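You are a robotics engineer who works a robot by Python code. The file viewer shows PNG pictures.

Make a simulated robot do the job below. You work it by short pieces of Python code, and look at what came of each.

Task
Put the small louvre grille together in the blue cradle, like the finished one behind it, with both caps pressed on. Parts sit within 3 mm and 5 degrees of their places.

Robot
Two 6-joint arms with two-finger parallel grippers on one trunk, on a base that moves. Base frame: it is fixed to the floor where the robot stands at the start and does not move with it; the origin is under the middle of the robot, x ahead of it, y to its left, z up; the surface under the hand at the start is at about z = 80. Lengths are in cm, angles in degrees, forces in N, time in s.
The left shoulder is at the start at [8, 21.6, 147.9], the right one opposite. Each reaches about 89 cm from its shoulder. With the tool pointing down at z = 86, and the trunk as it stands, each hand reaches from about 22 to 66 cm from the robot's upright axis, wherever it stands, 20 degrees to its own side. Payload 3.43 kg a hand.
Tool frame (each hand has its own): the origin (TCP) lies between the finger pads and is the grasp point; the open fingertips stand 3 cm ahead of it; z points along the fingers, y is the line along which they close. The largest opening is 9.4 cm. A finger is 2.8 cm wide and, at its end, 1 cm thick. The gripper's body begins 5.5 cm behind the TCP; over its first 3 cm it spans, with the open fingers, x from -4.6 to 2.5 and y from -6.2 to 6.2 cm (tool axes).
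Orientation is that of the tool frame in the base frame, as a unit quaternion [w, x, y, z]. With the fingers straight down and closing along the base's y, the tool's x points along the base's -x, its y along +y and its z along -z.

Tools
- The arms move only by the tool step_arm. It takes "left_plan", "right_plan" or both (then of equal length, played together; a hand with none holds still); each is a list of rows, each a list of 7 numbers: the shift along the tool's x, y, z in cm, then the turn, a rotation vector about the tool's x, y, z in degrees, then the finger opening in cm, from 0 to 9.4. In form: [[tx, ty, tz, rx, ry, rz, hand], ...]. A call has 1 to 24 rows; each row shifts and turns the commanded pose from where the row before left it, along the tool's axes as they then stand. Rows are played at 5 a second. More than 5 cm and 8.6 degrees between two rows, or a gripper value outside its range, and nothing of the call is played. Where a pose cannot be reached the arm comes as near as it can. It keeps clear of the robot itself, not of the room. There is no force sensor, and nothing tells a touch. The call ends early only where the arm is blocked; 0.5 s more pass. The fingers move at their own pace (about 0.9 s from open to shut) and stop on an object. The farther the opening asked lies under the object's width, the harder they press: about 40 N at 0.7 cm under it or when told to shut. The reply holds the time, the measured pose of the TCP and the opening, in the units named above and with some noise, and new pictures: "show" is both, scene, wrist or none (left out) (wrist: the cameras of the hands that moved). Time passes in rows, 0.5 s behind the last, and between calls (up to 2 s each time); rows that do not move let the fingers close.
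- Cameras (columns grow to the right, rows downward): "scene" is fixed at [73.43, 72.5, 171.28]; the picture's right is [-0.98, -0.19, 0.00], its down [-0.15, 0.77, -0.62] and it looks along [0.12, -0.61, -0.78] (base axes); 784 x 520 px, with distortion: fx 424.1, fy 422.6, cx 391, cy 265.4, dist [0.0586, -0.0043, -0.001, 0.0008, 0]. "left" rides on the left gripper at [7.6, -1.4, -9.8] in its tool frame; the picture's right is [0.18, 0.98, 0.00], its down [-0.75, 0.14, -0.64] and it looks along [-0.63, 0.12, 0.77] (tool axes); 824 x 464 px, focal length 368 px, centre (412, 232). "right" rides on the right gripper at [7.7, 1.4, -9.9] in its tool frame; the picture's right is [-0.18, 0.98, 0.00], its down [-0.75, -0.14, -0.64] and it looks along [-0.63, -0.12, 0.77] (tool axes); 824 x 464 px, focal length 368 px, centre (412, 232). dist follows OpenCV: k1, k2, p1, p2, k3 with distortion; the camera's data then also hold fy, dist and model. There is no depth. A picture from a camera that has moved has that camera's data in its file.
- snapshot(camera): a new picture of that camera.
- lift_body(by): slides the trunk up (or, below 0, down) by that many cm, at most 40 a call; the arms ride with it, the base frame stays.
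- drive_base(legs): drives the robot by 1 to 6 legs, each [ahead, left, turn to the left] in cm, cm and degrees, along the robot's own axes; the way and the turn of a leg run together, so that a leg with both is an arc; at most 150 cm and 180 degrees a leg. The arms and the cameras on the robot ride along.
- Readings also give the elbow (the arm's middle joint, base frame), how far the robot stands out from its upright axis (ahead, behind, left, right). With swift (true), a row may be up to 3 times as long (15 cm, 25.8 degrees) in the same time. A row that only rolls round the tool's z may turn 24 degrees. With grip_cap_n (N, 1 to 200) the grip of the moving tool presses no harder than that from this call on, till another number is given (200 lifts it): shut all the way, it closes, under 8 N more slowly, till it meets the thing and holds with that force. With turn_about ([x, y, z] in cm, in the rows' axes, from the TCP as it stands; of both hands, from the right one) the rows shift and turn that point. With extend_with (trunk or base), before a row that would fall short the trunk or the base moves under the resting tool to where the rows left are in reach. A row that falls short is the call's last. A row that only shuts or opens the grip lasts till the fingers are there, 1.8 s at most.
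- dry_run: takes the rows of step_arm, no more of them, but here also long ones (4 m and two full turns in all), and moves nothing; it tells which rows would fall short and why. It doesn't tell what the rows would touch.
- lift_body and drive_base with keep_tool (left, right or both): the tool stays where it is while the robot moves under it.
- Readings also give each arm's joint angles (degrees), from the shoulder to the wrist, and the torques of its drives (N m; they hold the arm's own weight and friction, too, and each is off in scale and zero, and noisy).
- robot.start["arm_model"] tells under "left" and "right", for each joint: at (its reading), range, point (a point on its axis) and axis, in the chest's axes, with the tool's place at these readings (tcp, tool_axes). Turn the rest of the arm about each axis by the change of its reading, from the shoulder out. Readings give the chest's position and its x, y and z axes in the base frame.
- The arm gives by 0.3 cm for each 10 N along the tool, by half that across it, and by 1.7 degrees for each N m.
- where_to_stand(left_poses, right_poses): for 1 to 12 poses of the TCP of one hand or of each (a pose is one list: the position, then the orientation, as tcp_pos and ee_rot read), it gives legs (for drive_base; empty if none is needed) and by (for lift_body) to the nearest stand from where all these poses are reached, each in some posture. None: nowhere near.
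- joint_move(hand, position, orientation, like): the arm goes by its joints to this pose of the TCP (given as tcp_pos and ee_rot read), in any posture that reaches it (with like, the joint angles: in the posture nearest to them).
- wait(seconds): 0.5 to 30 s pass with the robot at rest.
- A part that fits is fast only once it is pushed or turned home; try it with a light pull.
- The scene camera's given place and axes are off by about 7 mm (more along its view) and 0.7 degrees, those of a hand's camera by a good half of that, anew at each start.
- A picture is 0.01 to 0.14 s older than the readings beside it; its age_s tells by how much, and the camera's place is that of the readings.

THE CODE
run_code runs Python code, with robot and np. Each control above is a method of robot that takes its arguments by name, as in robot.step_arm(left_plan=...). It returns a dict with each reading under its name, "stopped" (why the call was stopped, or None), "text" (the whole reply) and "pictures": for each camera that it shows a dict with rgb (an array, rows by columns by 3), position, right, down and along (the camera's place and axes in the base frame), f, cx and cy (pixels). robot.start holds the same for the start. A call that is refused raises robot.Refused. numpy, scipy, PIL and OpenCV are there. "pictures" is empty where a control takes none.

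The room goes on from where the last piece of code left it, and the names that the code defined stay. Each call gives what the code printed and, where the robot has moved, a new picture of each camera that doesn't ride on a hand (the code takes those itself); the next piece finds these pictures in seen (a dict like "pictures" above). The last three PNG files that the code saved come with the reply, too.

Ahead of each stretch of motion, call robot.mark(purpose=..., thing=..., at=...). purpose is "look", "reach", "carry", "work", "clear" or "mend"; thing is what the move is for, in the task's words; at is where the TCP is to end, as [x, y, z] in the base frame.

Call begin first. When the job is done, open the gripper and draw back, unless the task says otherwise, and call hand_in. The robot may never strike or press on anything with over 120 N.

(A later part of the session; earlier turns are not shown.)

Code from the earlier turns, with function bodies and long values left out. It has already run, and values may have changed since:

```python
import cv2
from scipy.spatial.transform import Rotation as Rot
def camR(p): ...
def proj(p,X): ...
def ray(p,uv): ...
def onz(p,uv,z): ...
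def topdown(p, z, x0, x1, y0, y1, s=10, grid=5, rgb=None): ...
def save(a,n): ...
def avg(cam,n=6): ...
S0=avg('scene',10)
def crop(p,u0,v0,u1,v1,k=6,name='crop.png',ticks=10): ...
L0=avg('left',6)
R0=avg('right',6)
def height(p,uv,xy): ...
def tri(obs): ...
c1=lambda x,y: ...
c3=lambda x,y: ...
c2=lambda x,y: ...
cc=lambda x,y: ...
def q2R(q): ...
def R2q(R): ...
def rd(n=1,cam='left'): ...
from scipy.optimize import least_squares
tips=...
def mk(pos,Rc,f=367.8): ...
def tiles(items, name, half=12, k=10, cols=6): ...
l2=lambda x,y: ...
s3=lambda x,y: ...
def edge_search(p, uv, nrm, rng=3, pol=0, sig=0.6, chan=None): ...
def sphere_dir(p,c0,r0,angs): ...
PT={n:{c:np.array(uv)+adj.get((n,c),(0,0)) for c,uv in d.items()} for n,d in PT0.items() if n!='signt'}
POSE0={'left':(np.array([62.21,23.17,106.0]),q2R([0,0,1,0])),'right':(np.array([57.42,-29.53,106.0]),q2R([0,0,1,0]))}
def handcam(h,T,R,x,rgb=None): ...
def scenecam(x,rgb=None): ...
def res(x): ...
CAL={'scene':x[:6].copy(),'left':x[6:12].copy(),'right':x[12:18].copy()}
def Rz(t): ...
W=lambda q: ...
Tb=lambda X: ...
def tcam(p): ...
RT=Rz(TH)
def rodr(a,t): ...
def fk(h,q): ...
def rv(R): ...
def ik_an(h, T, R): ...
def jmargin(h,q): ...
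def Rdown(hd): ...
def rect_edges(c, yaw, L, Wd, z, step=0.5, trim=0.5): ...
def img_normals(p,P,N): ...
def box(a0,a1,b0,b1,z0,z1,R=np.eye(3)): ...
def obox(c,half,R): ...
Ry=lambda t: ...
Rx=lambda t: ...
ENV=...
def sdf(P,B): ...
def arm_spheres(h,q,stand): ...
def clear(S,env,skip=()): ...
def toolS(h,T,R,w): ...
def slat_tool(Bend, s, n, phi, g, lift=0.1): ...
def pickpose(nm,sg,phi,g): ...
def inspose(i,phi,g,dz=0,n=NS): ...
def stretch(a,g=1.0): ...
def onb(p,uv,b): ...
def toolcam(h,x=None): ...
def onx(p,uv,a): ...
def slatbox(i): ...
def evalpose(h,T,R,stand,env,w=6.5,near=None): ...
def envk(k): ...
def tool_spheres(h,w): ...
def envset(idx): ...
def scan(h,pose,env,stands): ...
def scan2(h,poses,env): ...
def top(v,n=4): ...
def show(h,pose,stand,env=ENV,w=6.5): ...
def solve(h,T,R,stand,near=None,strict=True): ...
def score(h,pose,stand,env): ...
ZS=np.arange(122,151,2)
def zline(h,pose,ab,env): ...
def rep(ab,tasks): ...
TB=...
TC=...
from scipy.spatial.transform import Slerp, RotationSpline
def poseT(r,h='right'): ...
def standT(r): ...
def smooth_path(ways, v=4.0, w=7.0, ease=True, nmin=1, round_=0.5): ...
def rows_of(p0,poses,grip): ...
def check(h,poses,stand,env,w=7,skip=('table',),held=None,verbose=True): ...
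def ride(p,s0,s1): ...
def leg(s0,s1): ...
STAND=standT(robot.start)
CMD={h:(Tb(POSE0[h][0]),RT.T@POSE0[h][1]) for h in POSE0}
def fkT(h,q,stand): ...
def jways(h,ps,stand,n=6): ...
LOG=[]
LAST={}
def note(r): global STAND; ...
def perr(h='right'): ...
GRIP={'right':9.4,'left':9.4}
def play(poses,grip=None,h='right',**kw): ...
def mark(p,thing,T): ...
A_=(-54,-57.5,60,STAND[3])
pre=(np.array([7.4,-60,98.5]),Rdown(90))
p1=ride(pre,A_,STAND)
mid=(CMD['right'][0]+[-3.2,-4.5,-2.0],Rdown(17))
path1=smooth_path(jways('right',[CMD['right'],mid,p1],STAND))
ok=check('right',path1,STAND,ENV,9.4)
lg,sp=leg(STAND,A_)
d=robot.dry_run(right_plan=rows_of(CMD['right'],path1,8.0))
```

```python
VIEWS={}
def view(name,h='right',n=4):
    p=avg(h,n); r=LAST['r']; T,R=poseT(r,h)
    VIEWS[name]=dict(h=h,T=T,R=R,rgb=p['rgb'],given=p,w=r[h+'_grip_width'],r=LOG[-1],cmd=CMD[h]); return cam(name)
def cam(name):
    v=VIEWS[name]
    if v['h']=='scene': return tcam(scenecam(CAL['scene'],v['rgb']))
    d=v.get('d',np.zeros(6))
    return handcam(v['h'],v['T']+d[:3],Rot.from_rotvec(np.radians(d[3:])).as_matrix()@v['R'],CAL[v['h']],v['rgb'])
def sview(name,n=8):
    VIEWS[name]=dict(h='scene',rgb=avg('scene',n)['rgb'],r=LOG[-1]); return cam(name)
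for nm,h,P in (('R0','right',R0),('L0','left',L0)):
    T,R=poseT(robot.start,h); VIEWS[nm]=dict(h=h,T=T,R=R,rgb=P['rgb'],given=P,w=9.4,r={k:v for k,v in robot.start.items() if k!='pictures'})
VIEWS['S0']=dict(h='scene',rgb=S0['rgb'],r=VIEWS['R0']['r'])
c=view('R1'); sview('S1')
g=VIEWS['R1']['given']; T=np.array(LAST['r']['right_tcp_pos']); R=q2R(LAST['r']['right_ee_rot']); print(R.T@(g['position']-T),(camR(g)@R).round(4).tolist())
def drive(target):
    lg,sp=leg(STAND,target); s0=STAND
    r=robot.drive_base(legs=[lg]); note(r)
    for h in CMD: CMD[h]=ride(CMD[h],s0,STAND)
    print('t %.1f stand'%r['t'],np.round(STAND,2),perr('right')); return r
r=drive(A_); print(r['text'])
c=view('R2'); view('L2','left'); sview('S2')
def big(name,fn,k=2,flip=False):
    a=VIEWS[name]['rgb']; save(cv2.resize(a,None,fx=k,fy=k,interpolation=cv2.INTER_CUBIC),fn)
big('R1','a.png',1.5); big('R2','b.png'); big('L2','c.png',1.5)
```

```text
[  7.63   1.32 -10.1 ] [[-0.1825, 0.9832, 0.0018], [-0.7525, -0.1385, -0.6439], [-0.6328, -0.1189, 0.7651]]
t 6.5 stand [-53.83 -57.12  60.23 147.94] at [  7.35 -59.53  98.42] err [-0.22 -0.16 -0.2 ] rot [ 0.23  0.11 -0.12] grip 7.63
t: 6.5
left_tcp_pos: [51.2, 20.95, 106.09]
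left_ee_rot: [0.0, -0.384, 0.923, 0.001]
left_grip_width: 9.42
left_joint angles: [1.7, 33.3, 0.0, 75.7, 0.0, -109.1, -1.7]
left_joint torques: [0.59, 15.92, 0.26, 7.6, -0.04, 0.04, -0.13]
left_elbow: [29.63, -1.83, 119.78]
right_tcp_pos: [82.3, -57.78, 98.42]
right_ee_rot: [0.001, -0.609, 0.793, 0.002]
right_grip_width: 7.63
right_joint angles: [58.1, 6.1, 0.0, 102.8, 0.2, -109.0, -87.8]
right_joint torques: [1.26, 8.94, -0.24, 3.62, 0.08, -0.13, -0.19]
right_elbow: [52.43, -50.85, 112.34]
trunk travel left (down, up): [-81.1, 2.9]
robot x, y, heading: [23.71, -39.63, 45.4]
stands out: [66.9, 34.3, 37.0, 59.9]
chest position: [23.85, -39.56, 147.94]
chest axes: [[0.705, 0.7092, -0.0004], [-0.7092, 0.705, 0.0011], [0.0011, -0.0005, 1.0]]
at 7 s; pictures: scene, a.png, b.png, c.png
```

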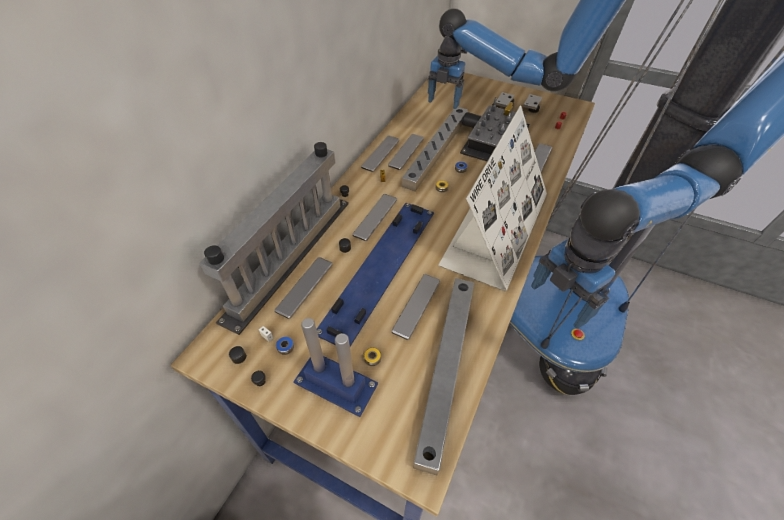

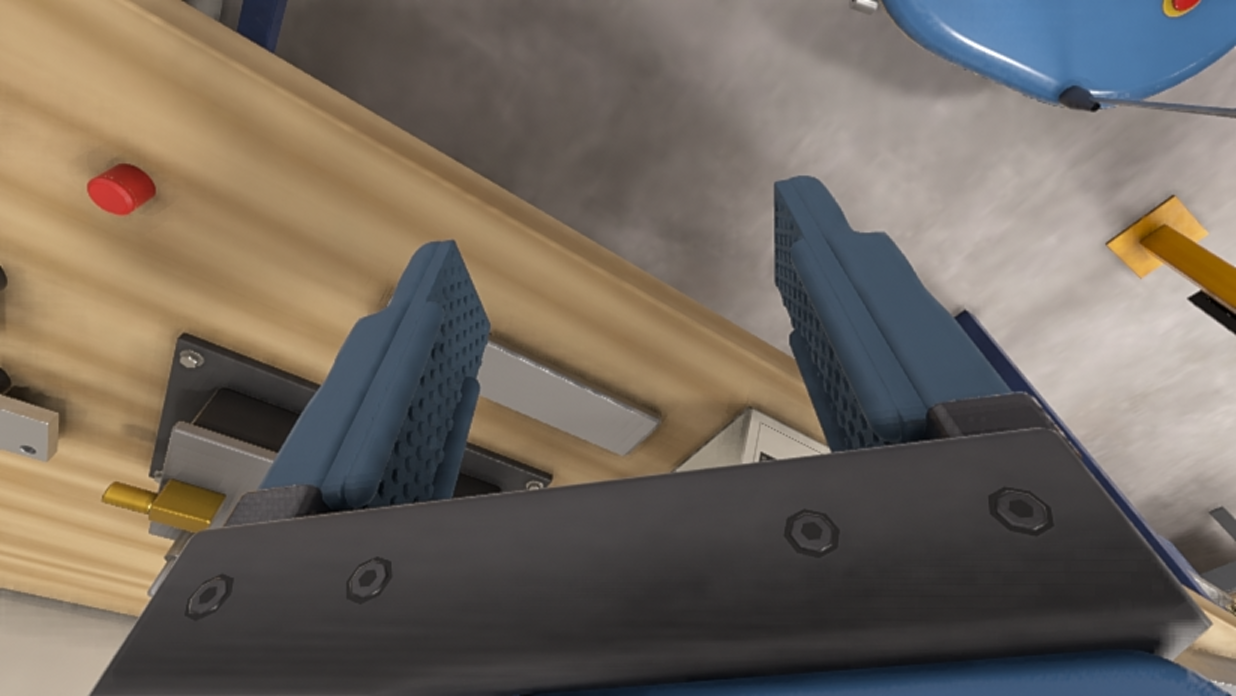

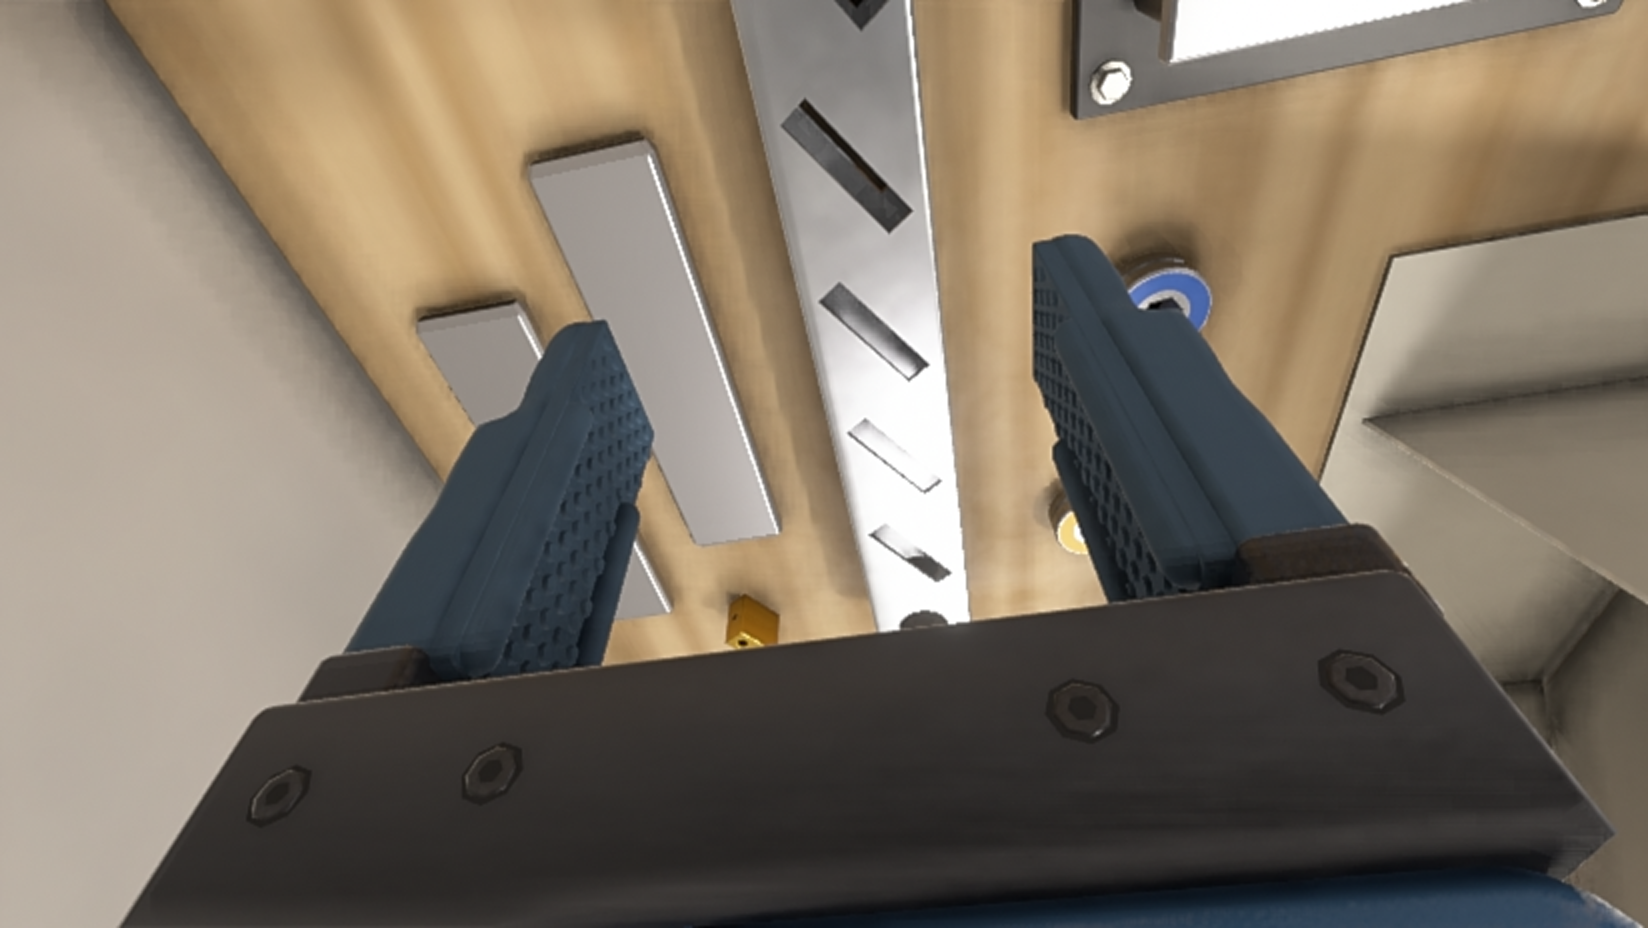

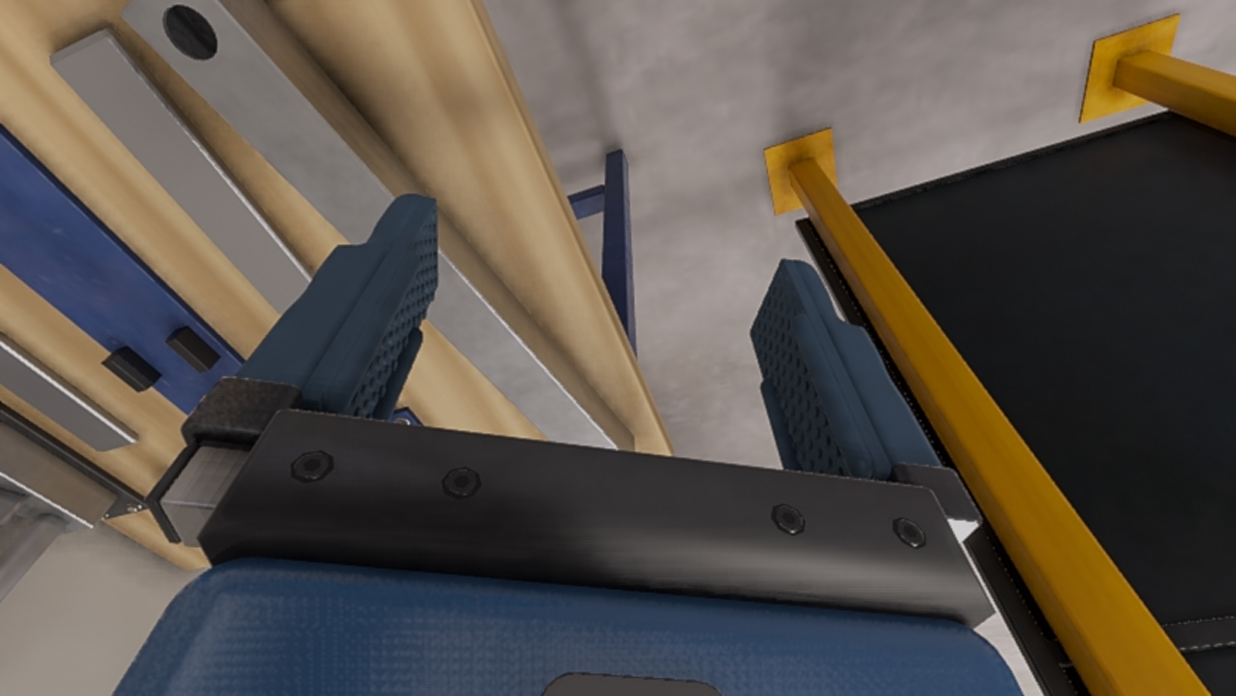

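```python
l15=lambda x,y:(x/1.5-.5,y/1.5-.5)
L2=cam('L2'); R1=cam('R1'); R2=cam('R2')
for nm,uv in dict(post1=(800,172),p1c1=(764,150),p1c2=(831,127),p1c3=(776,215),post2=(1128,70),leg=(615,152)).items(): print(nm,onz(L2,l15(*uv),0))
print('post1 from R1',onz(R1,l15(1155,238),0),'leg',onz(R1,l15(963,314),0))
pp=onz(L2,l15(800,172),0); print(height(L2,l15(1150,690),pp))
print('base outline S2',[onz(cam('S2'),uv,z).round(0) for uv,z in [((570,393),5),((598,378),8),((541,362),8),((627,320),22),((612,365),22),((520,335),22)]])
crop(R2,370,0,490,130,9,'a.png'); crop(R2,250,55,350,125,9,'b.png');
```

```text
post1 [-68.61  58.02   0.  ]
p1c1 [-62.02  50.67   0.  ]
p1c2 [-75.87  50.46   0.  ]
p1c3 [-62.13  66.45   0.  ]
post2 [-131.43   58.35    0.  ]
leg [-32.12  40.72   0.  ]
post1 from R1 [-68.62  57.13   0.  ] leg [-32.57  40.51   0.  ]
(np.float64(100.95294917991619), np.float64(0.41426531407985046))
base outline S2 [array([-69., -30.,   5.]), array([-77., -39.,   8.]), array([-55., -36.,   8.]), array([-79., -61.,  22.]), array([-77., -38.,  22.]), array([-43., -35.,  22.])]
at 7 s; pictures: a.png, b.png
```

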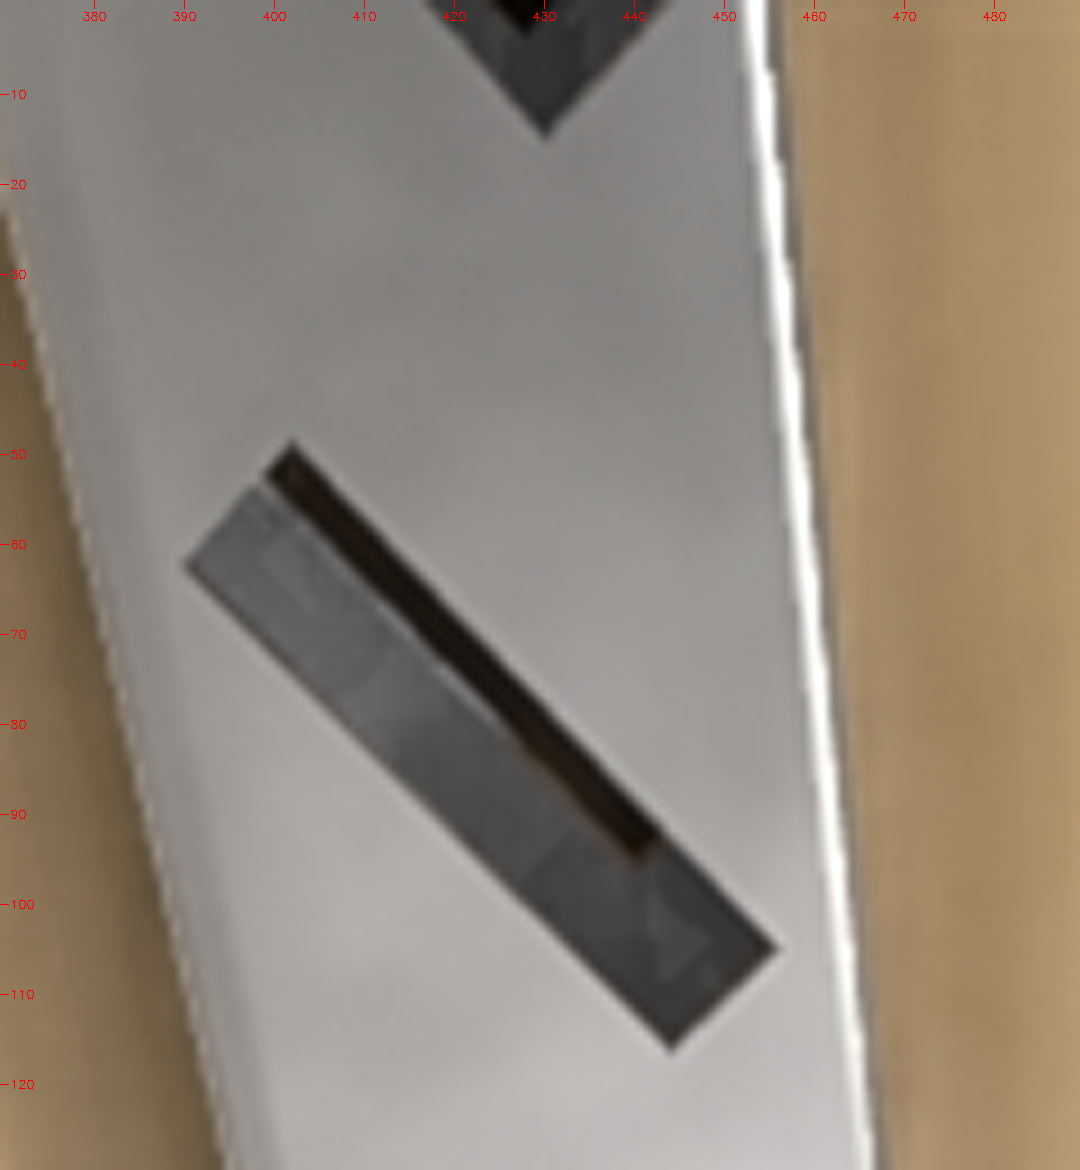

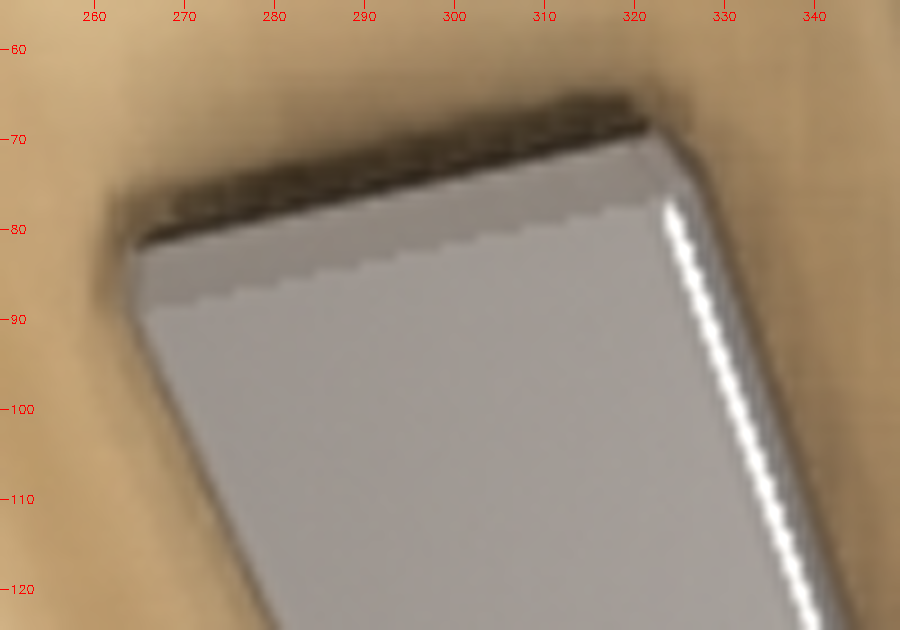

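```python
ENV['fence']=box(-140,-65,54.3,61.7,0,210); ENV['leg']=box(-35,-29,39,45,0,76)
from scipy.spatial import ConvexHull
def gmask(h,w,pad=3):
    c=toolcam(h); m=np.zeros((464,824),np.uint8)
    def hull(P):
        uv=proj(c,np.array(P,float)); cv2.fillConvexPoly(m,np.round(uv[ConvexHull(uv).vertices]).astype(np.int32),1)
    for sg in (-1,1):
        hull([(x,sg*(w/2+y),z) for x in (-1.4,1.4) for y,z in ((0,3),(0.95,3),(1.0,0.3),(0,0.3))])
        hull([(x,sg*(w/2+y),z) for x in (-1.45,1.45) for y,z in ((-.15,0.9),(1.55,0.9),(1.6,-4.6),(-.15,-4.6))])
        hull([(x,sg*(w/2+y),z) for x in (-1.5,1.6) for y in (0,1.7) for z in (-4.3,-7)])
    hull([(2.5,y,z) for y in (-4.55,4.55) for z in (-5.5,-7.4)]+[(2.3,y,-9) for y in (-4.3,4.3)])
    m[425:,20:810]=1
    return cv2.dilate(m,np.ones((2*pad+1,2*pad+1),np.uint8))>0
def visible(name,uv):
    v=VIEWS[name]; H,Wd=v['rgb'].shape[:2]
    ok=(uv[:,0]>4)&(uv[:,0]<Wd-5)&(uv[:,1]>4)&(uv[:,1]<H-5)
    if v['h']!='scene':
        if 'mask' not in v: v['mask']=gmask(v['h'],v['w'])
        i=np.clip(np.round(uv).astype(int),0,[Wd-1,H-1]); ok&=~v['mask'][i[:,1],i[:,0]]
    return ok
def overlay(name,items,fn,box=None,k=2,gain=1.0):
    a=VIEWS[name]['rgb']; H,Wd=a.shape[:2]; u0,v0,u1,v1=box or (0,0,Wd,H)
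    a=cv2.resize(a[v0:v1,u0:u1],None,fx=k,fy=k,interpolation=cv2.INTER_CUBIC)
    a=(np.clip((a/255.)**gain,0,1)*255).astype(np.uint8)
    for uv,col in items:
        for p in np.atleast_2d(uv):
            if np.all(np.abs(p)<5000): cv2.circle(a,(int(((p[0]-u0+.5)*k-.5)*16),int(((p[1]-v0+.5)*k-.5)*16)),16,col,-1,cv2.LINE_AA,4)
    if fn: save(a,fn)
    return a
def slots(x,idx=range(6),step=(14,3),trim=0.2):
    # x: a,b,yaw,ztop,pitch,angle,L,W
    out=[]
    for i in idx:
        c=np.array([x[0],x[1],0])+Rz(np.radians(x[2]))@[0,(2.5-i)*x[4],0]
        out.append(rect_edges(c,x[2]+x[5],x[6],x[7],x[3],step=step,trim=trim))
    return [np.concatenate([o[k] for o in out]) for k in range(3)]
for uv in [(402,48.3),(389.7,62.2),(456.2,104.8),(444,116.7),(430,15.3)]: print(onz(R2,uv,83.2))
x=np.array([7.36,-56.5,0,83.2,6.05,35,4.9,1.0])
x[:2]=onz(R2,(423,83),83.2)[:2]+[0,3.0]; print(x)
for it,rng in enumerate((7,4,2,2)):
    P,N,I=slots(x,range(5)); uv,nn=img_normals(R2,P,N); off,st=edge_search(R2,uv,nn,rng,pol=1); E=uv+off[:,None]*nn
    ok=visible('R2',uv)&(st>5)
    s=least_squares(lambda x:np.r_[((proj(R2,slots(x,range(5))[0])-E)*nn).sum(1)[ok],(x[3]-83.2)*100],x,loss='soft_l1',f_scale=.3); x=s.x
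    print(x.round(3).tolist(),ok.sum(),np.median(np.abs(s.fun)).round(2))
overlay('R2',[(proj(R2,slots(x)[0]),(255,0,0))],'a.png',(350,0,520,330),4);
```

```text
[  7.62 -60.92  83.2 ]
[  8.53 -60.29  83.2 ]
[  4.78 -56.85  83.2 ]
[  5.68 -56.19  83.2 ]
[  5.68 -62.33  83.2 ]
[  6.71 -55.66   0.    83.2    6.05  35.     4.9    1.  ]
[6.669, -55.5, -0.14, 83.2, 6.122, 35.123, 4.958, 1.092] 131 0.15
[6.668, -55.497, -0.116, 83.2, 6.124, 34.99, 4.954, 1.092] 131 0.13
[6.668, -55.498, -0.116, 83.2, 6.124, 35.005, 4.954, 1.091] 131 0.13
[6.668, -55.497, -0.116, 83.2, 6.125, 35.0, 4.954, 1.091] 131 0.13
at 7 s; pictures: a.png
```

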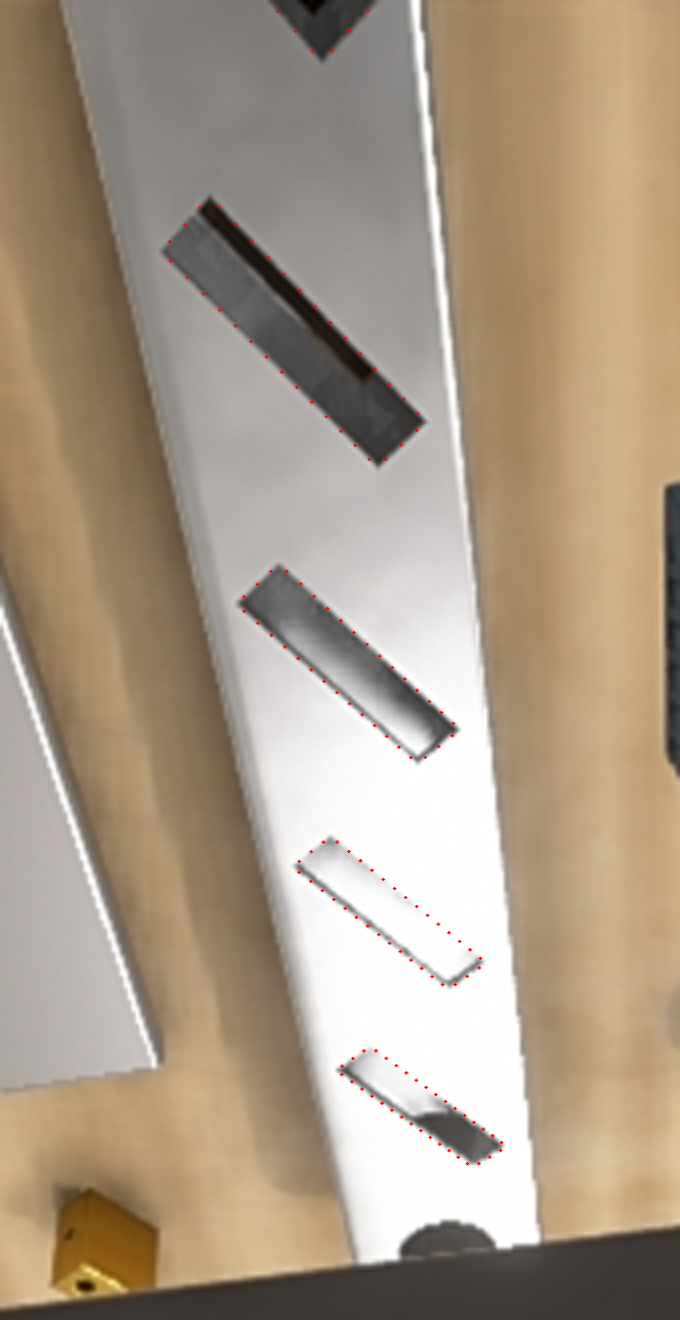

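```python
def sphere_obs(name,h,angs=None,rs=3.77):
    c=cam(name); T,R=poseT(VIEWS[name]['r'],h); ctr=T-20.5*R[:,2]; v=ctr-c['position']; d=np.linalg.norm(v); v/=d
    e1=np.cross(v,camR(c)[1]); e1/=-np.linalg.norm(e1); e2=np.cross(v,e1)
    t=np.radians(angs); ring=lambda r:proj(c,ctr+r*(np.cos(t)[:,None]*e1+np.sin(t)[:,None]*e2))
    uv=ring(rs); n=ring(rs+.1)-uv; n/=np.linalg.norm(n,axis=1)[:,None]
    off,st=edge_search(c,uv,n,6,pol=1); E=uv+off[:,None]*n
    return uv,E[st>8]
SPH={}
ims=[]
for nm,h,an in (('S0','left',(-185,-35)),('S0','right',(-215,-20)),('S1','right',(-215,-20)),('S2','right',(-215,-20)),('S2','left',(-190,-60))):
    uv,E=sphere_obs(nm,h,np.arange(*an,8.)); SPH[nm,h]=E; u,v=uv.mean(0).astype(int); v=max(v,30)
    ims.append(overlay(nm,[(uv,(255,0,0)),(E,(0,255,0))],None,(u-36,v-30,u+36,v+42),4))
save(np.hstack(ims),'a.png')
ST=cam('S0')
NP={'wds1':{'R2':l2(1111,80),'S0':c2(745,483)},'wds2':{'R2':l2(1590,-6),'R1':l15(535,487)},'signbR':{'R2':l2(1390,257)},'red1':{'R1':l15(113,193),'S0':c2(1314,320)},
 's4a':{'R2':(264.3,82.3),'S0':c2(432,383)},'s4c':{'R2':l2(779,532),'S0':c2(358,594)},'s6a':{'R1':l15(659,421),'R0':l2(415,38)},'trH1':{'L2':l15(190,32)},'signf':{'R1':l15(752,408),'S2':(546.5,198)},'signt':{'S2':(521,107),'R0':l2(230,660)}}
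it=[(n+' '+c,cam(c),uv) for n in NP for c,uv in NP[n].items() if uv[1]>0]
tiles(it,'t.png')
```

```text
at 7 s; pictures: a.png, t.png
```

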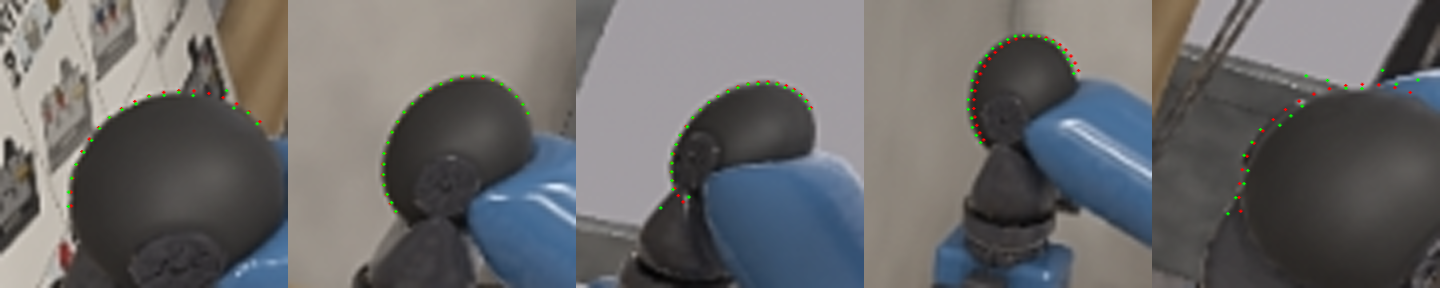

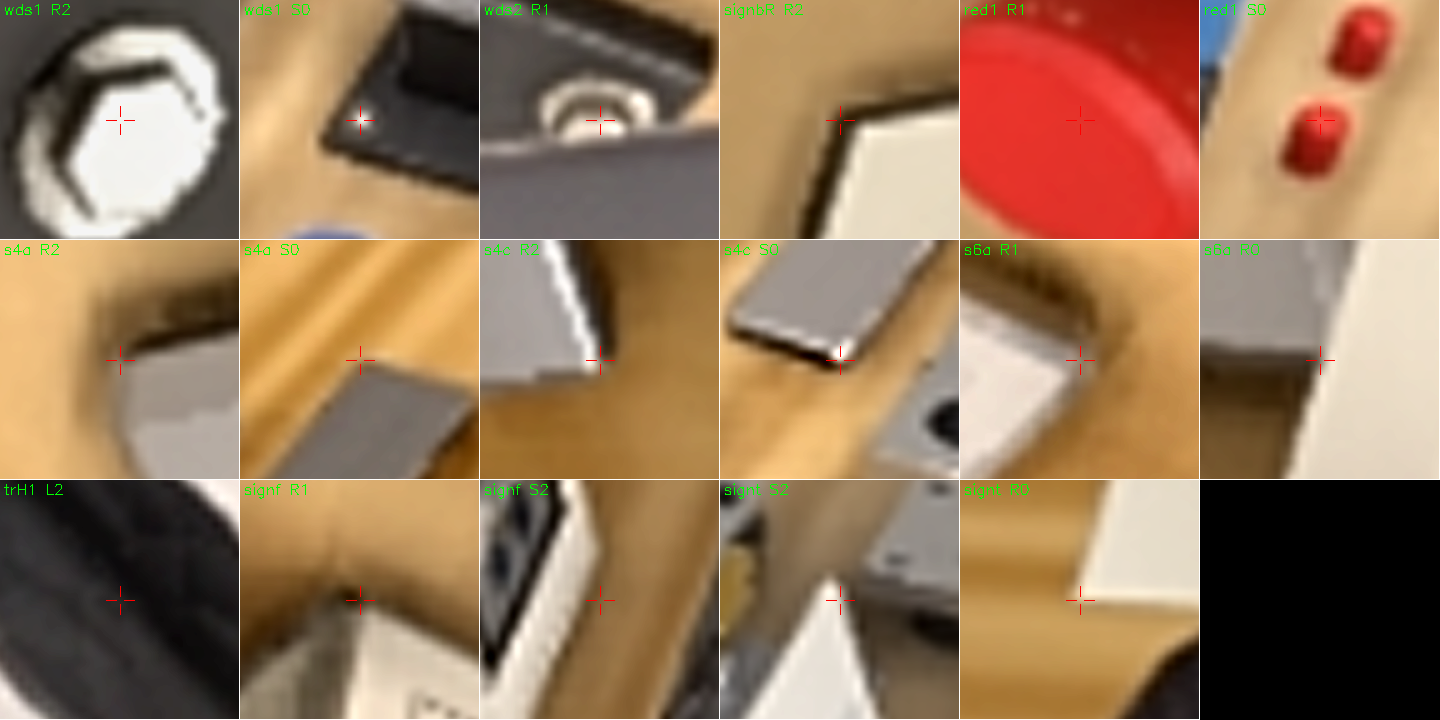

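```python
CMD['right']=(poseT(LAST['r'])[0],CMD['right'][1])
tgt=(np.array([6.67,-55.5,88.3]),Rdown(89.9))
path=smooth_path([CMD['right'],(np.array([6.8,-56,92.]),Rdown(89.9)),tgt]); check('right',path+[(np.array([6.67,-55.5,83.4]),Rdown(90))],STAND,ENV,7.6)
mark('reach','bottom rail',[6.67,-55.5,83.4])
play(path,7.2); R3=view('R3'); sview('S3')
def fit_slots(name,x,idx,free,rngs=(8,4,2,2),prior=None):
    c=cam(name); x=np.array(x,float); free=list(free)
    def full(y): z=x.copy(); z[free]=y; return z
    for rng in rngs:
        P,N,I=slots(x,idx,step=(24,5),trim=.15); uv,nn=img_normals(c,P,N); off,st=edge_search(c,uv,nn,rng,pol=1); E=uv+off[:,None]*nn
        ok=visible(name,uv)&(st>5)
        s=least_squares(lambda y:((proj(c,slots(full(y),idx,step=(24,5),trim=.15)[0])-E)*nn).sum(1)[ok],x[free],loss='soft_l1',f_scale=.3); x=full(s.x)
    print(name,x.round(3).tolist(),ok.sum(),np.median(np.abs(s.fun)).round(2)); return x,(E,nn,ok)
xb2=x.copy(); xb3,_=fit_slots('R3',xb2,range(4),[0,1,2,3])
overlay('R3',[(proj(R3,slots(xb3)[0]),(255,0,0))],'a.png');
```

```text
right 6 rows; arm (4.0, 'sign', 5) tool (1.8, 'wd', 5) held (99, '') joint margin 8.1 max dq 11 q end [ 52.   6.  76.  -0. -81. -82.]
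t 8.0 at [  6.69 -55.22  88.45] err [0.02 0.28 0.15] rot [ 0.16  0.02 -0.21] grip 7.20 chest z 147.84
R3 [6.631, -55.466, -0.014, 83.528, 6.125, 35.0, 4.954, 1.091] 166 0.16
at 8 s; pictures: scene, a.png
```

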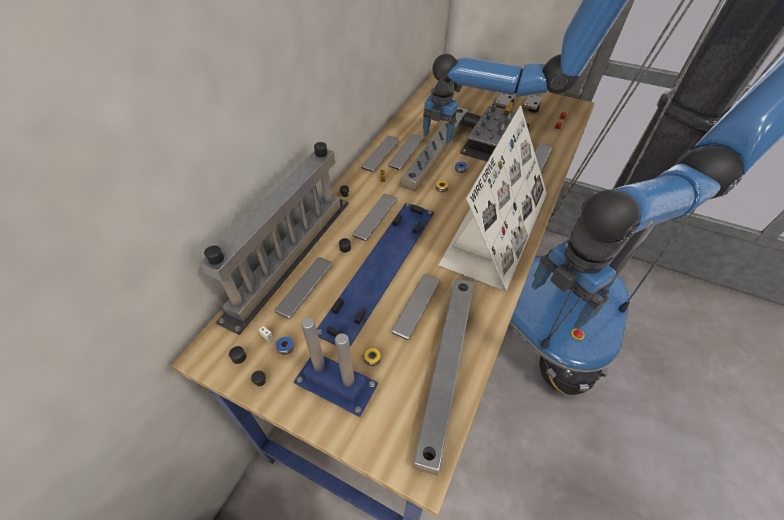

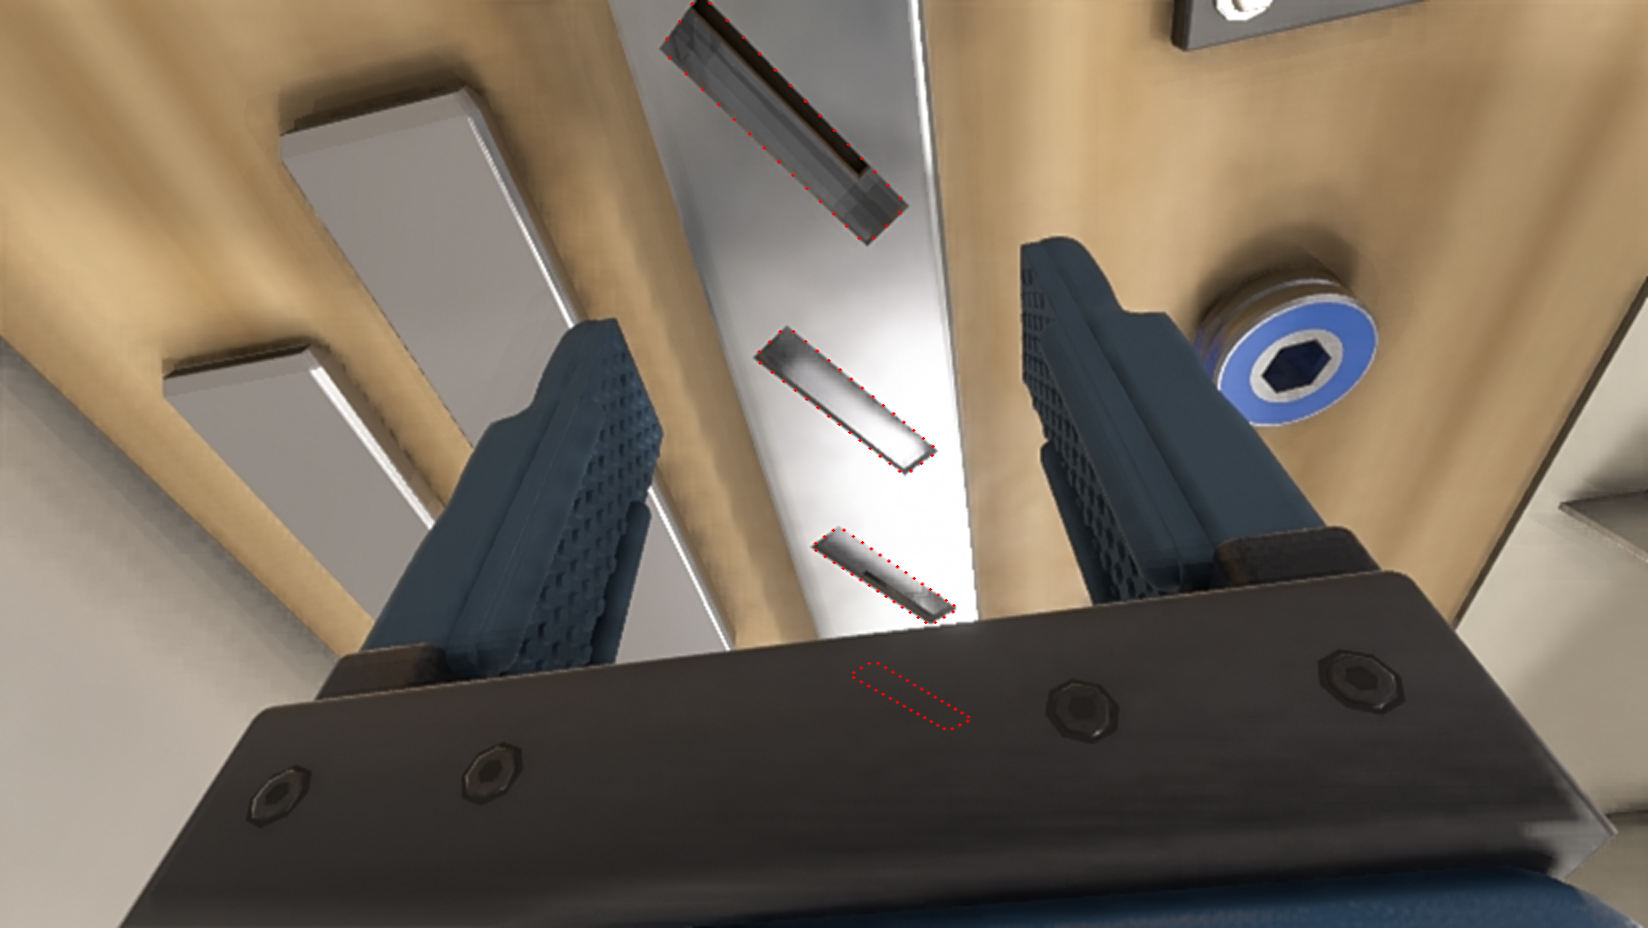

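```python
def centroid(p,uv,rad,dark=True,it=3):
    g=p['rgb'].astype(float).mean(-1); uv=np.array(uv,float); V,U=np.mgrid[:g.shape[0],:g.shape[1]]
    for i in range(it):
        m=((U-uv[0])/rad[0])**2+((V-uv[1])/rad[1])**2<1; x=g[m]; lo,hi=np.percentile(x,3),np.percentile(x,70)
        w=np.clip((hi-.15*(hi-lo)-x)/(.5*(hi-lo)),0,1); uv=np.array([(U[m]*w).sum(),(V[m]*w).sum()])/w.sum()
    return uv
slotS=[centroid(S0,c2(*q),(4,5.5)) for q in [(477,573),(521,512),(564,452),(606,396),(646,342),(683,292)]]
holeS=[centroid(S0,c2(433,632),(5.2,4)),centroid(S0,c2(716,245),(5,3))]
PTS={n:{{'S':'S0','L':'L0','R':'R0'}[c]:np.array(uv,float) for c,uv in d.items()} for n,d in PT.items() if n not in('brH2',)}
PTS['trH1']['L2']=centroid(cam('L2'),l15(190,32),(22,22)); PTS['trH1']['L0']=centroid(cam('L0'),l2(413,173),(20,20))
PTS['wds1']={'R2':np.array(l2(1111,80))+(0.6,1.5),'S0':np.array(c2(745,483))+(0.2,0)}
PTS['signt']={'S2':np.array((520.0,104.5)),'R0':np.array(l2(230,660))+(-.5,0.3)}
PTS['signf']={'S2':np.array((546.6,192.7)),'R1':np.array(l15(752,408))+(0.3,0.3)}
PTS['post1']={'L2':np.array(l15(764,150)),'R1':np.array(l15(1106,243))}
SPH.pop(('S2','left')); SPH['S1','right']=SPH['S1','right'][3:]; SPH['S3','right']=sphere_obs('S3','right',np.arange(-200,-40,8.))[1]
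for n in ('S0','R0','L0','R1','S1'): VIEWS[n]['st']=0
for n in ('R2','L2','S2','R3','S3'): VIEWS[n]['st']=1
TIPS=[('left',9.42,tips['left']),('right',9.4,tips['right'])]
x2=xb2.copy(); _,E2=fit_slots('R2',x2,range(5),[0,1,2,3],(2,2)); _,E3=fit_slots('R3',xb3,range(4),[0,1,2,3],(2,2))
def so(T,R,o,st):   # true pose from reading: rigid correction about the stand
    Q=Rz(np.radians(o[2])); c=np.array([st[0],st[1],0]); return Q@(T-c)+c+[o[0],o[1],0],Q@R
class BA:
    def __init__(s): s.p={}; s.pr={}; s.f=[]
    def add(s,n,v,sig=None,mu=None):
        s.p[n]=np.array(v,float).ravel()
        if sig is not None: s.pr[n]=(np.zeros(len(s.p[n])) if mu is None else np.array(mu,float),np.array(sig,float))
    def un(s,x):
        d={};i=0
        for n,v in s.p.items(): d[n]=x[i:i+len(v)]; i+=len(v)
        return d
    def parts(s,x):
        d=s.un(x); d['_c']={}; return [(n,np.ravel(f(d))) for n,f in s.f]+[('pr_'+n,(d[n]-m)/g) for n,(m,g) in s.pr.items()]
    def solve(s,show=2.5):
        r=least_squares(lambda x:np.concatenate([v for _,v in s.parts(x)]),np.concatenate(list(s.p.values())),loss='soft_l1',f_scale=2,x_scale='jac',max_nfev=40)
        s.p=s.un(r.x); s.sd=s.un(np.sqrt(np.diag(np.linalg.pinv(r.jac.T@r.jac))))
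        print('cost %.1f n %d'%(r.cost,len(r.fun)),[(n,np.abs(v).max().round(1).item()) for n,v in s.parts(r.x) if len(v) and np.abs(v).max()>show])
def vpose(d,name,h=None):
    v=VIEWS[name]; T,R=poseT(v['r'],h or v['h'])
    if 'v'+name in d: e=d['v'+name]; T=T+e[:3]; R=Rot.from_rotvec(np.radians(e[3:])).as_matrix()@R
    if v['st']: T,R=so(T,R,d['st%d'%v['st']],standT(v['r']))
    return T,R
def vcam(d,name):
    if name not in d['_c']:
        h=VIEWS[name]['h']; d['_c'][name]=tcam(scenecam(d['scene'])) if h=='scene' else handcam(h,*vpose(d,name),d[h])
    return d['_c'][name]
def base_ba(hviews,nst):
    b=BA(); b.add('scene',CAL['scene'],[1,1,1,.7,.7,.7]); b.add('left',CAL['left'],[.8]*3+[.4]*3); b.add('right',CAL['right'],[.8]*3+[.4]*3)
    b.add('fw',[1.33],[.1],[1.4]); b.add('rs',[3.77])
    for i in range(1,nst+1): b.add('st%d'%i,[0,0,0],[1.5,1.5,1.5])
    for n in hviews: b.add('v'+n,np.zeros(6),[.08]*3+[.12]*3)
    for h,w,uv in TIPS: b.f.append(('tips'+h,lambda d,h=h,w=w,uv=uv:(proj(toolcam(h,d[h]),[(d['fw'][0],-w/2,3),(-d['fw'][0],-w/2,3),(d['fw'][0],w/2,3),(-d['fw'][0],w/2,3)])-uv)/.6))
    for n,o in PTS.items():
        b.add(n,tri([(cam(c),uv) for c,uv in o.items()])[0])
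        b.f.append((n,lambda d,n=n,o=o:[(proj(vcam(d,c),d[n])[0]-uv)/(.4 if c[0]=='S' else .8) for c,uv in o.items()]))
    for (n,h),E in SPH.items():
        def f(d,n=n,h=h,E=E):
            c=vcam(d,n); T,R=vpose(d,n,h); v=T-20.5*R[:,2]-c['position']; dd=np.linalg.norm(v)
            t=np.cross(v,[0,0,1.]); 
            return (np.arccos(np.array([ray(c,e) for e in E[::4]])@v/dd)-np.arcsin(d['rs'][0]/dd))*424/.8
        b.f.append(('sph'+n+h,f))
    b.add('zt',[80],[.5],[80])
    b.f.append(('lev',lambda d:[(d['trH1'][2]-d['trH2'][2])/.03,(d['ss1'][2]-d['ss2'][2])/.03,(d['fs'][2]-d['ss1'][2])/.15,(d['tabc'][2]-d['zt'][0]+.1)/.15,(d['signb'][2]-d['zt'][0]-.2)/.15,(d['ss1'][2]-d['zt'][0]-.6)/.25,(d['wds1'][2]-d['zt'][0]-.6)/.25,d['post1'][2]/2]))
    return b
b=base_ba(['R0','L0','R1','R2','L2','R3'],1)
b.add('br',[7,-56,0,84,5.93,35,4.8,1.05])
for n,(E,nn,ok),idx in (('R2',E2,range(5)),('R3',E3,range(4))):
    b.f.append(('slots'+n,lambda d,n=n,E=E,nn=nn,ok=ok,idx=idx:((proj(vcam(d,n),slots(d['br'],idx,step=(24,5),trim=.15)[0])-E)*nn).sum(1)[ok]/1.0))
def railpts(x,bs): return np.array([x[0],x[1],x[3]])+np.outer(bs,Rz(np.radians(x[2]))[:,1])
b.add('hs',[41.5])
b.f.append(('slotS',lambda d:(proj(vcam(d,'S0'),railpts(d['br'],np.r_[(2.5-np.arange(6))*d['br'][4],d['hs'][0]/2,-d['hs'][0]/2]))-np.array(slotS+holeS))/.4))
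b.f.append(('holeR0',lambda d:(proj(vcam(d,'R0'),railpts(d['br'],[-d['hs'][0]/2]))-PT['brH2']['R'])/.8))
b.f.append(('hs',lambda d:[(np.linalg.norm(d['trH1']-d['trH2'])-d['hs'][0])/.05,(d['trH1'][2]-d['br'][3])/.4]))
b.solve()
for n in ('scene','left','right','st1','zt','br','hs','trH1','trH2','fw','vR2','vR3'): print(n,b.p[n].round(3).tolist(),b.sd[n].round(2).tolist())
```

```text
R2 [6.668, -55.495, -0.117, 83.192, 6.125, 35.0, 4.954, 1.091] 225 0.14
R3 [6.631, -55.466, -0.014, 83.528, 6.125, 35.0, 4.954, 1.091] 166 0.16
cost 24.8 n 582 []
scene [0.051, -0.449, -0.303, -0.206, 0.364, 1.006] [0.19, 0.2, 0.28, 0.1, 0.11, 0.11]
left [0.623, 0.169, -0.599, -0.105, -0.192, -0.017] [0.06, 0.06, 0.05, 0.26, 0.19, 0.12]
right [-0.599, -0.175, 0.978, 0.226, -0.164, -0.47] [0.04, 0.04, 0.03, 0.15, 0.15, 0.12]
st1 [0.141, -0.12, 0.11] [0.14, 0.2, 0.15]
zt [79.925] [0.19]
br [6.744, -55.675, 0.043, 83.836, 5.998, 34.959, 4.86, 1.072] [0.15, 0.15, 0.18, 0.09, 0.03, 0.15, 0.03, 0.01]
hs [41.069] [0.18]
trH1 [-23.256, -1.251, 83.712] [0.13, 0.14, 0.17]
trH2 [-31.342, 39.011, 83.711] [0.13, 0.2, 0.17]
fw [1.339] [0.01]
vR2 [-0.006, 0.033, 0.026, 0.008, 0.003, -0.003] [0.06, 0.06, 0.07, 0.11, 0.11, 0.09]
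vR3 [0.005, -0.061, -0.019, 0.008, -0.009, -0.023] [0.06, 0.06, 0.06, 0.11, 0.12, 0.09]
at 8 s; pictures: none, as the robot has not moved
```

```python
def adopt(b):
    for h in ('scene','left','right'): CAL[h]=b.p[h].copy()
    for v in VIEWS.values(): v.pop('mask',None)
adopt(b); ZT=79.95
def rel(tgt,h='right'):
    # command so that the measured pose lands on tgt
    T,R=poseT(LAST['r'],h); return tgt[0]+(CMD[h][0]-T), CMD[h][1]@R.T@tgt[1]
xb3,_=fit_slots('R3',[6.6,-55.65,0,83.85,6.0,35,4.86,1.07],range(4),[0,1,2,3],(3,2))
tgt=rel((np.array([xb3[0],xb3[1],84.5]),Rdown(90+xb3[2])))
play(smooth_path([CMD['right'],tgt],v=2.5),7.2); t0=np.array(LAST['r']['right_joint torques'])
play([CMD['right']],3.5); print(t0,LAST['r']['right_joint torques'])
R4=view('R4'); VIEWS['R4']['st']=1
xb4,E4=fit_slots('R4',xb3,range(1,4),[0,1,2,3]); overlay('R4',[(proj(R4,slots(xb4)[0]),(255,0,0))],'a.png',k=1.5);
```

```text
R3 [6.6, -55.608, -0.029, 83.85, 6.0, 35.0, 4.86, 1.07] 169 0.16
t 9.2 at [  6.55 -55.72  84.56] err [-0.03  0.16  0.21] rot [ 0.32  0.04 -0.07] grip 7.20 chest z 147.84
t 10.2 at [  6.57 -55.71  84.54] err [-0.01  0.18  0.19] rot [ 0.32  0.04 -0.07] grip 4.99 chest z 147.84
[ 0.73  8.   -0.95  4.12 -0.02 -0.12 -0.26] [1.48, 7.98, -0.8, 3.98, 0.12, -0.05, -0.33]
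R4 [6.584, -55.663, -0.058, 83.821, 6.0, 35.0, 4.86, 1.07] 90 0.15
at 10 s; pictures: scene, a.png
```

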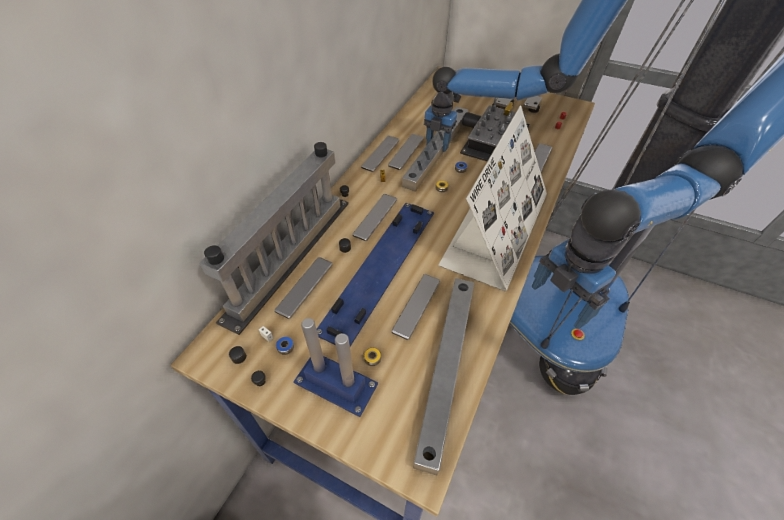

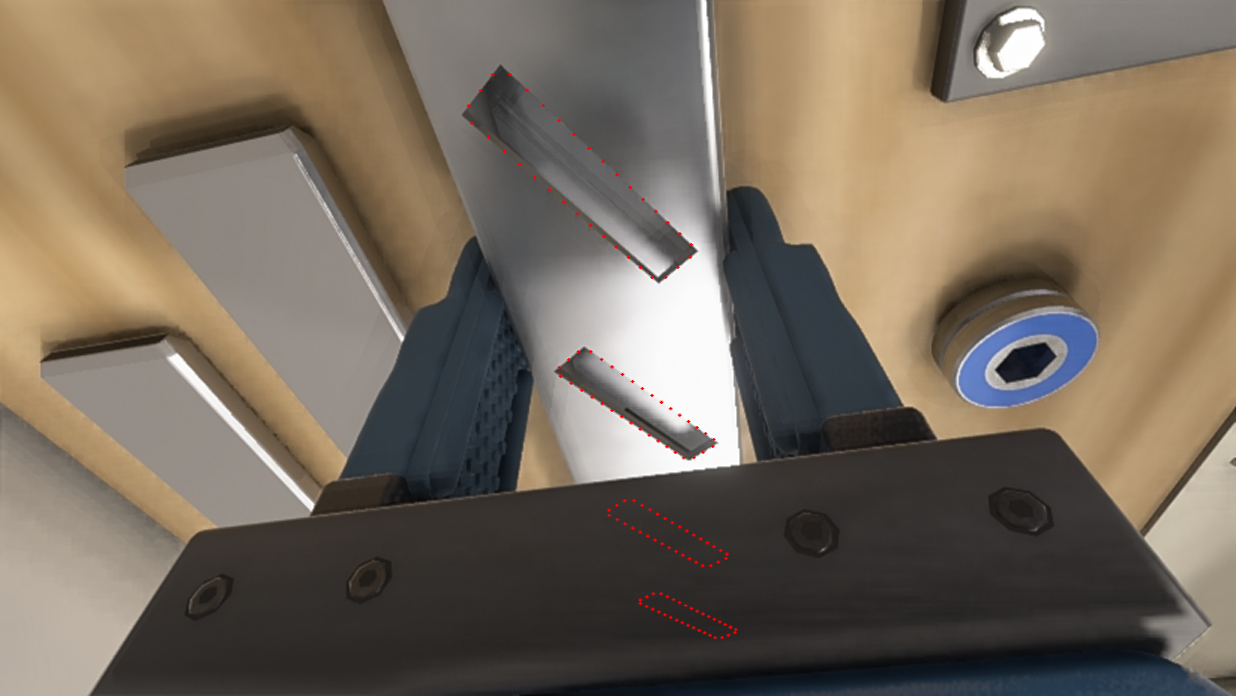

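```python
def zoom(name,P,half=(30,20),k=10,items=(),gain=.55):
    c=cam(name); u,v=np.round(proj(c,P)[0]).astype(int); H,Wd=c['rgb'].shape[:2]
    u=int(np.clip(u,half[0],Wd-half[0])); v=int(np.clip(v,half[1],H-half[1])); bx=(u-half[0],v-half[1],u+half[0],v+half[1])
    a=overlay(name,items,None,bx,k,gain); st=10 if k>=5 else 20
    for x in range((bx[0]//st+1)*st,bx[2],st): cc_=int((x-bx[0]+.5)*k); cv2.line(a,(cc_,0),(cc_,6),(255,255,0),1); cv2.putText(a,str(x),(cc_-12,18),0,.4,(255,255,0),1)
    for y in range((bx[1]//st+1)*st,bx[3],st): cc_=int((y-bx[1]+.5)*k); cv2.line(a,(0,cc_),(6,cc_),(255,255,0),1); cv2.putText(a,str(y),(8,cc_+4),0,.4,(255,255,0),1)
    return a
A=np.hstack([zoom('S0',[0,20,80.5],(32,28),12),zoom('S0',[0,-20,80.5],(32,28),12)]); save(A,'a.png')
A=np.hstack([zoom('L0',[0,-16,80.5],(42,42),8),zoom('L0',[-3,21,80.5],(52,42),8)]); save(A,'b.png')
save(zoom('L2',[0,17,80.5],(55,35),10),'c.png')
ST=cam('S0'); print('motor end',[onz(ST,c2(742,296),z) for z in (82.5,83,84)])
```

```text
motor end [array([  4.04, -73.89,  82.5 ]), array([  3.82, -73.11,  83.  ]), array([  3.38, -71.56,  84.  ])]
at 10 s; pictures: a.png, b.png, c.png
```

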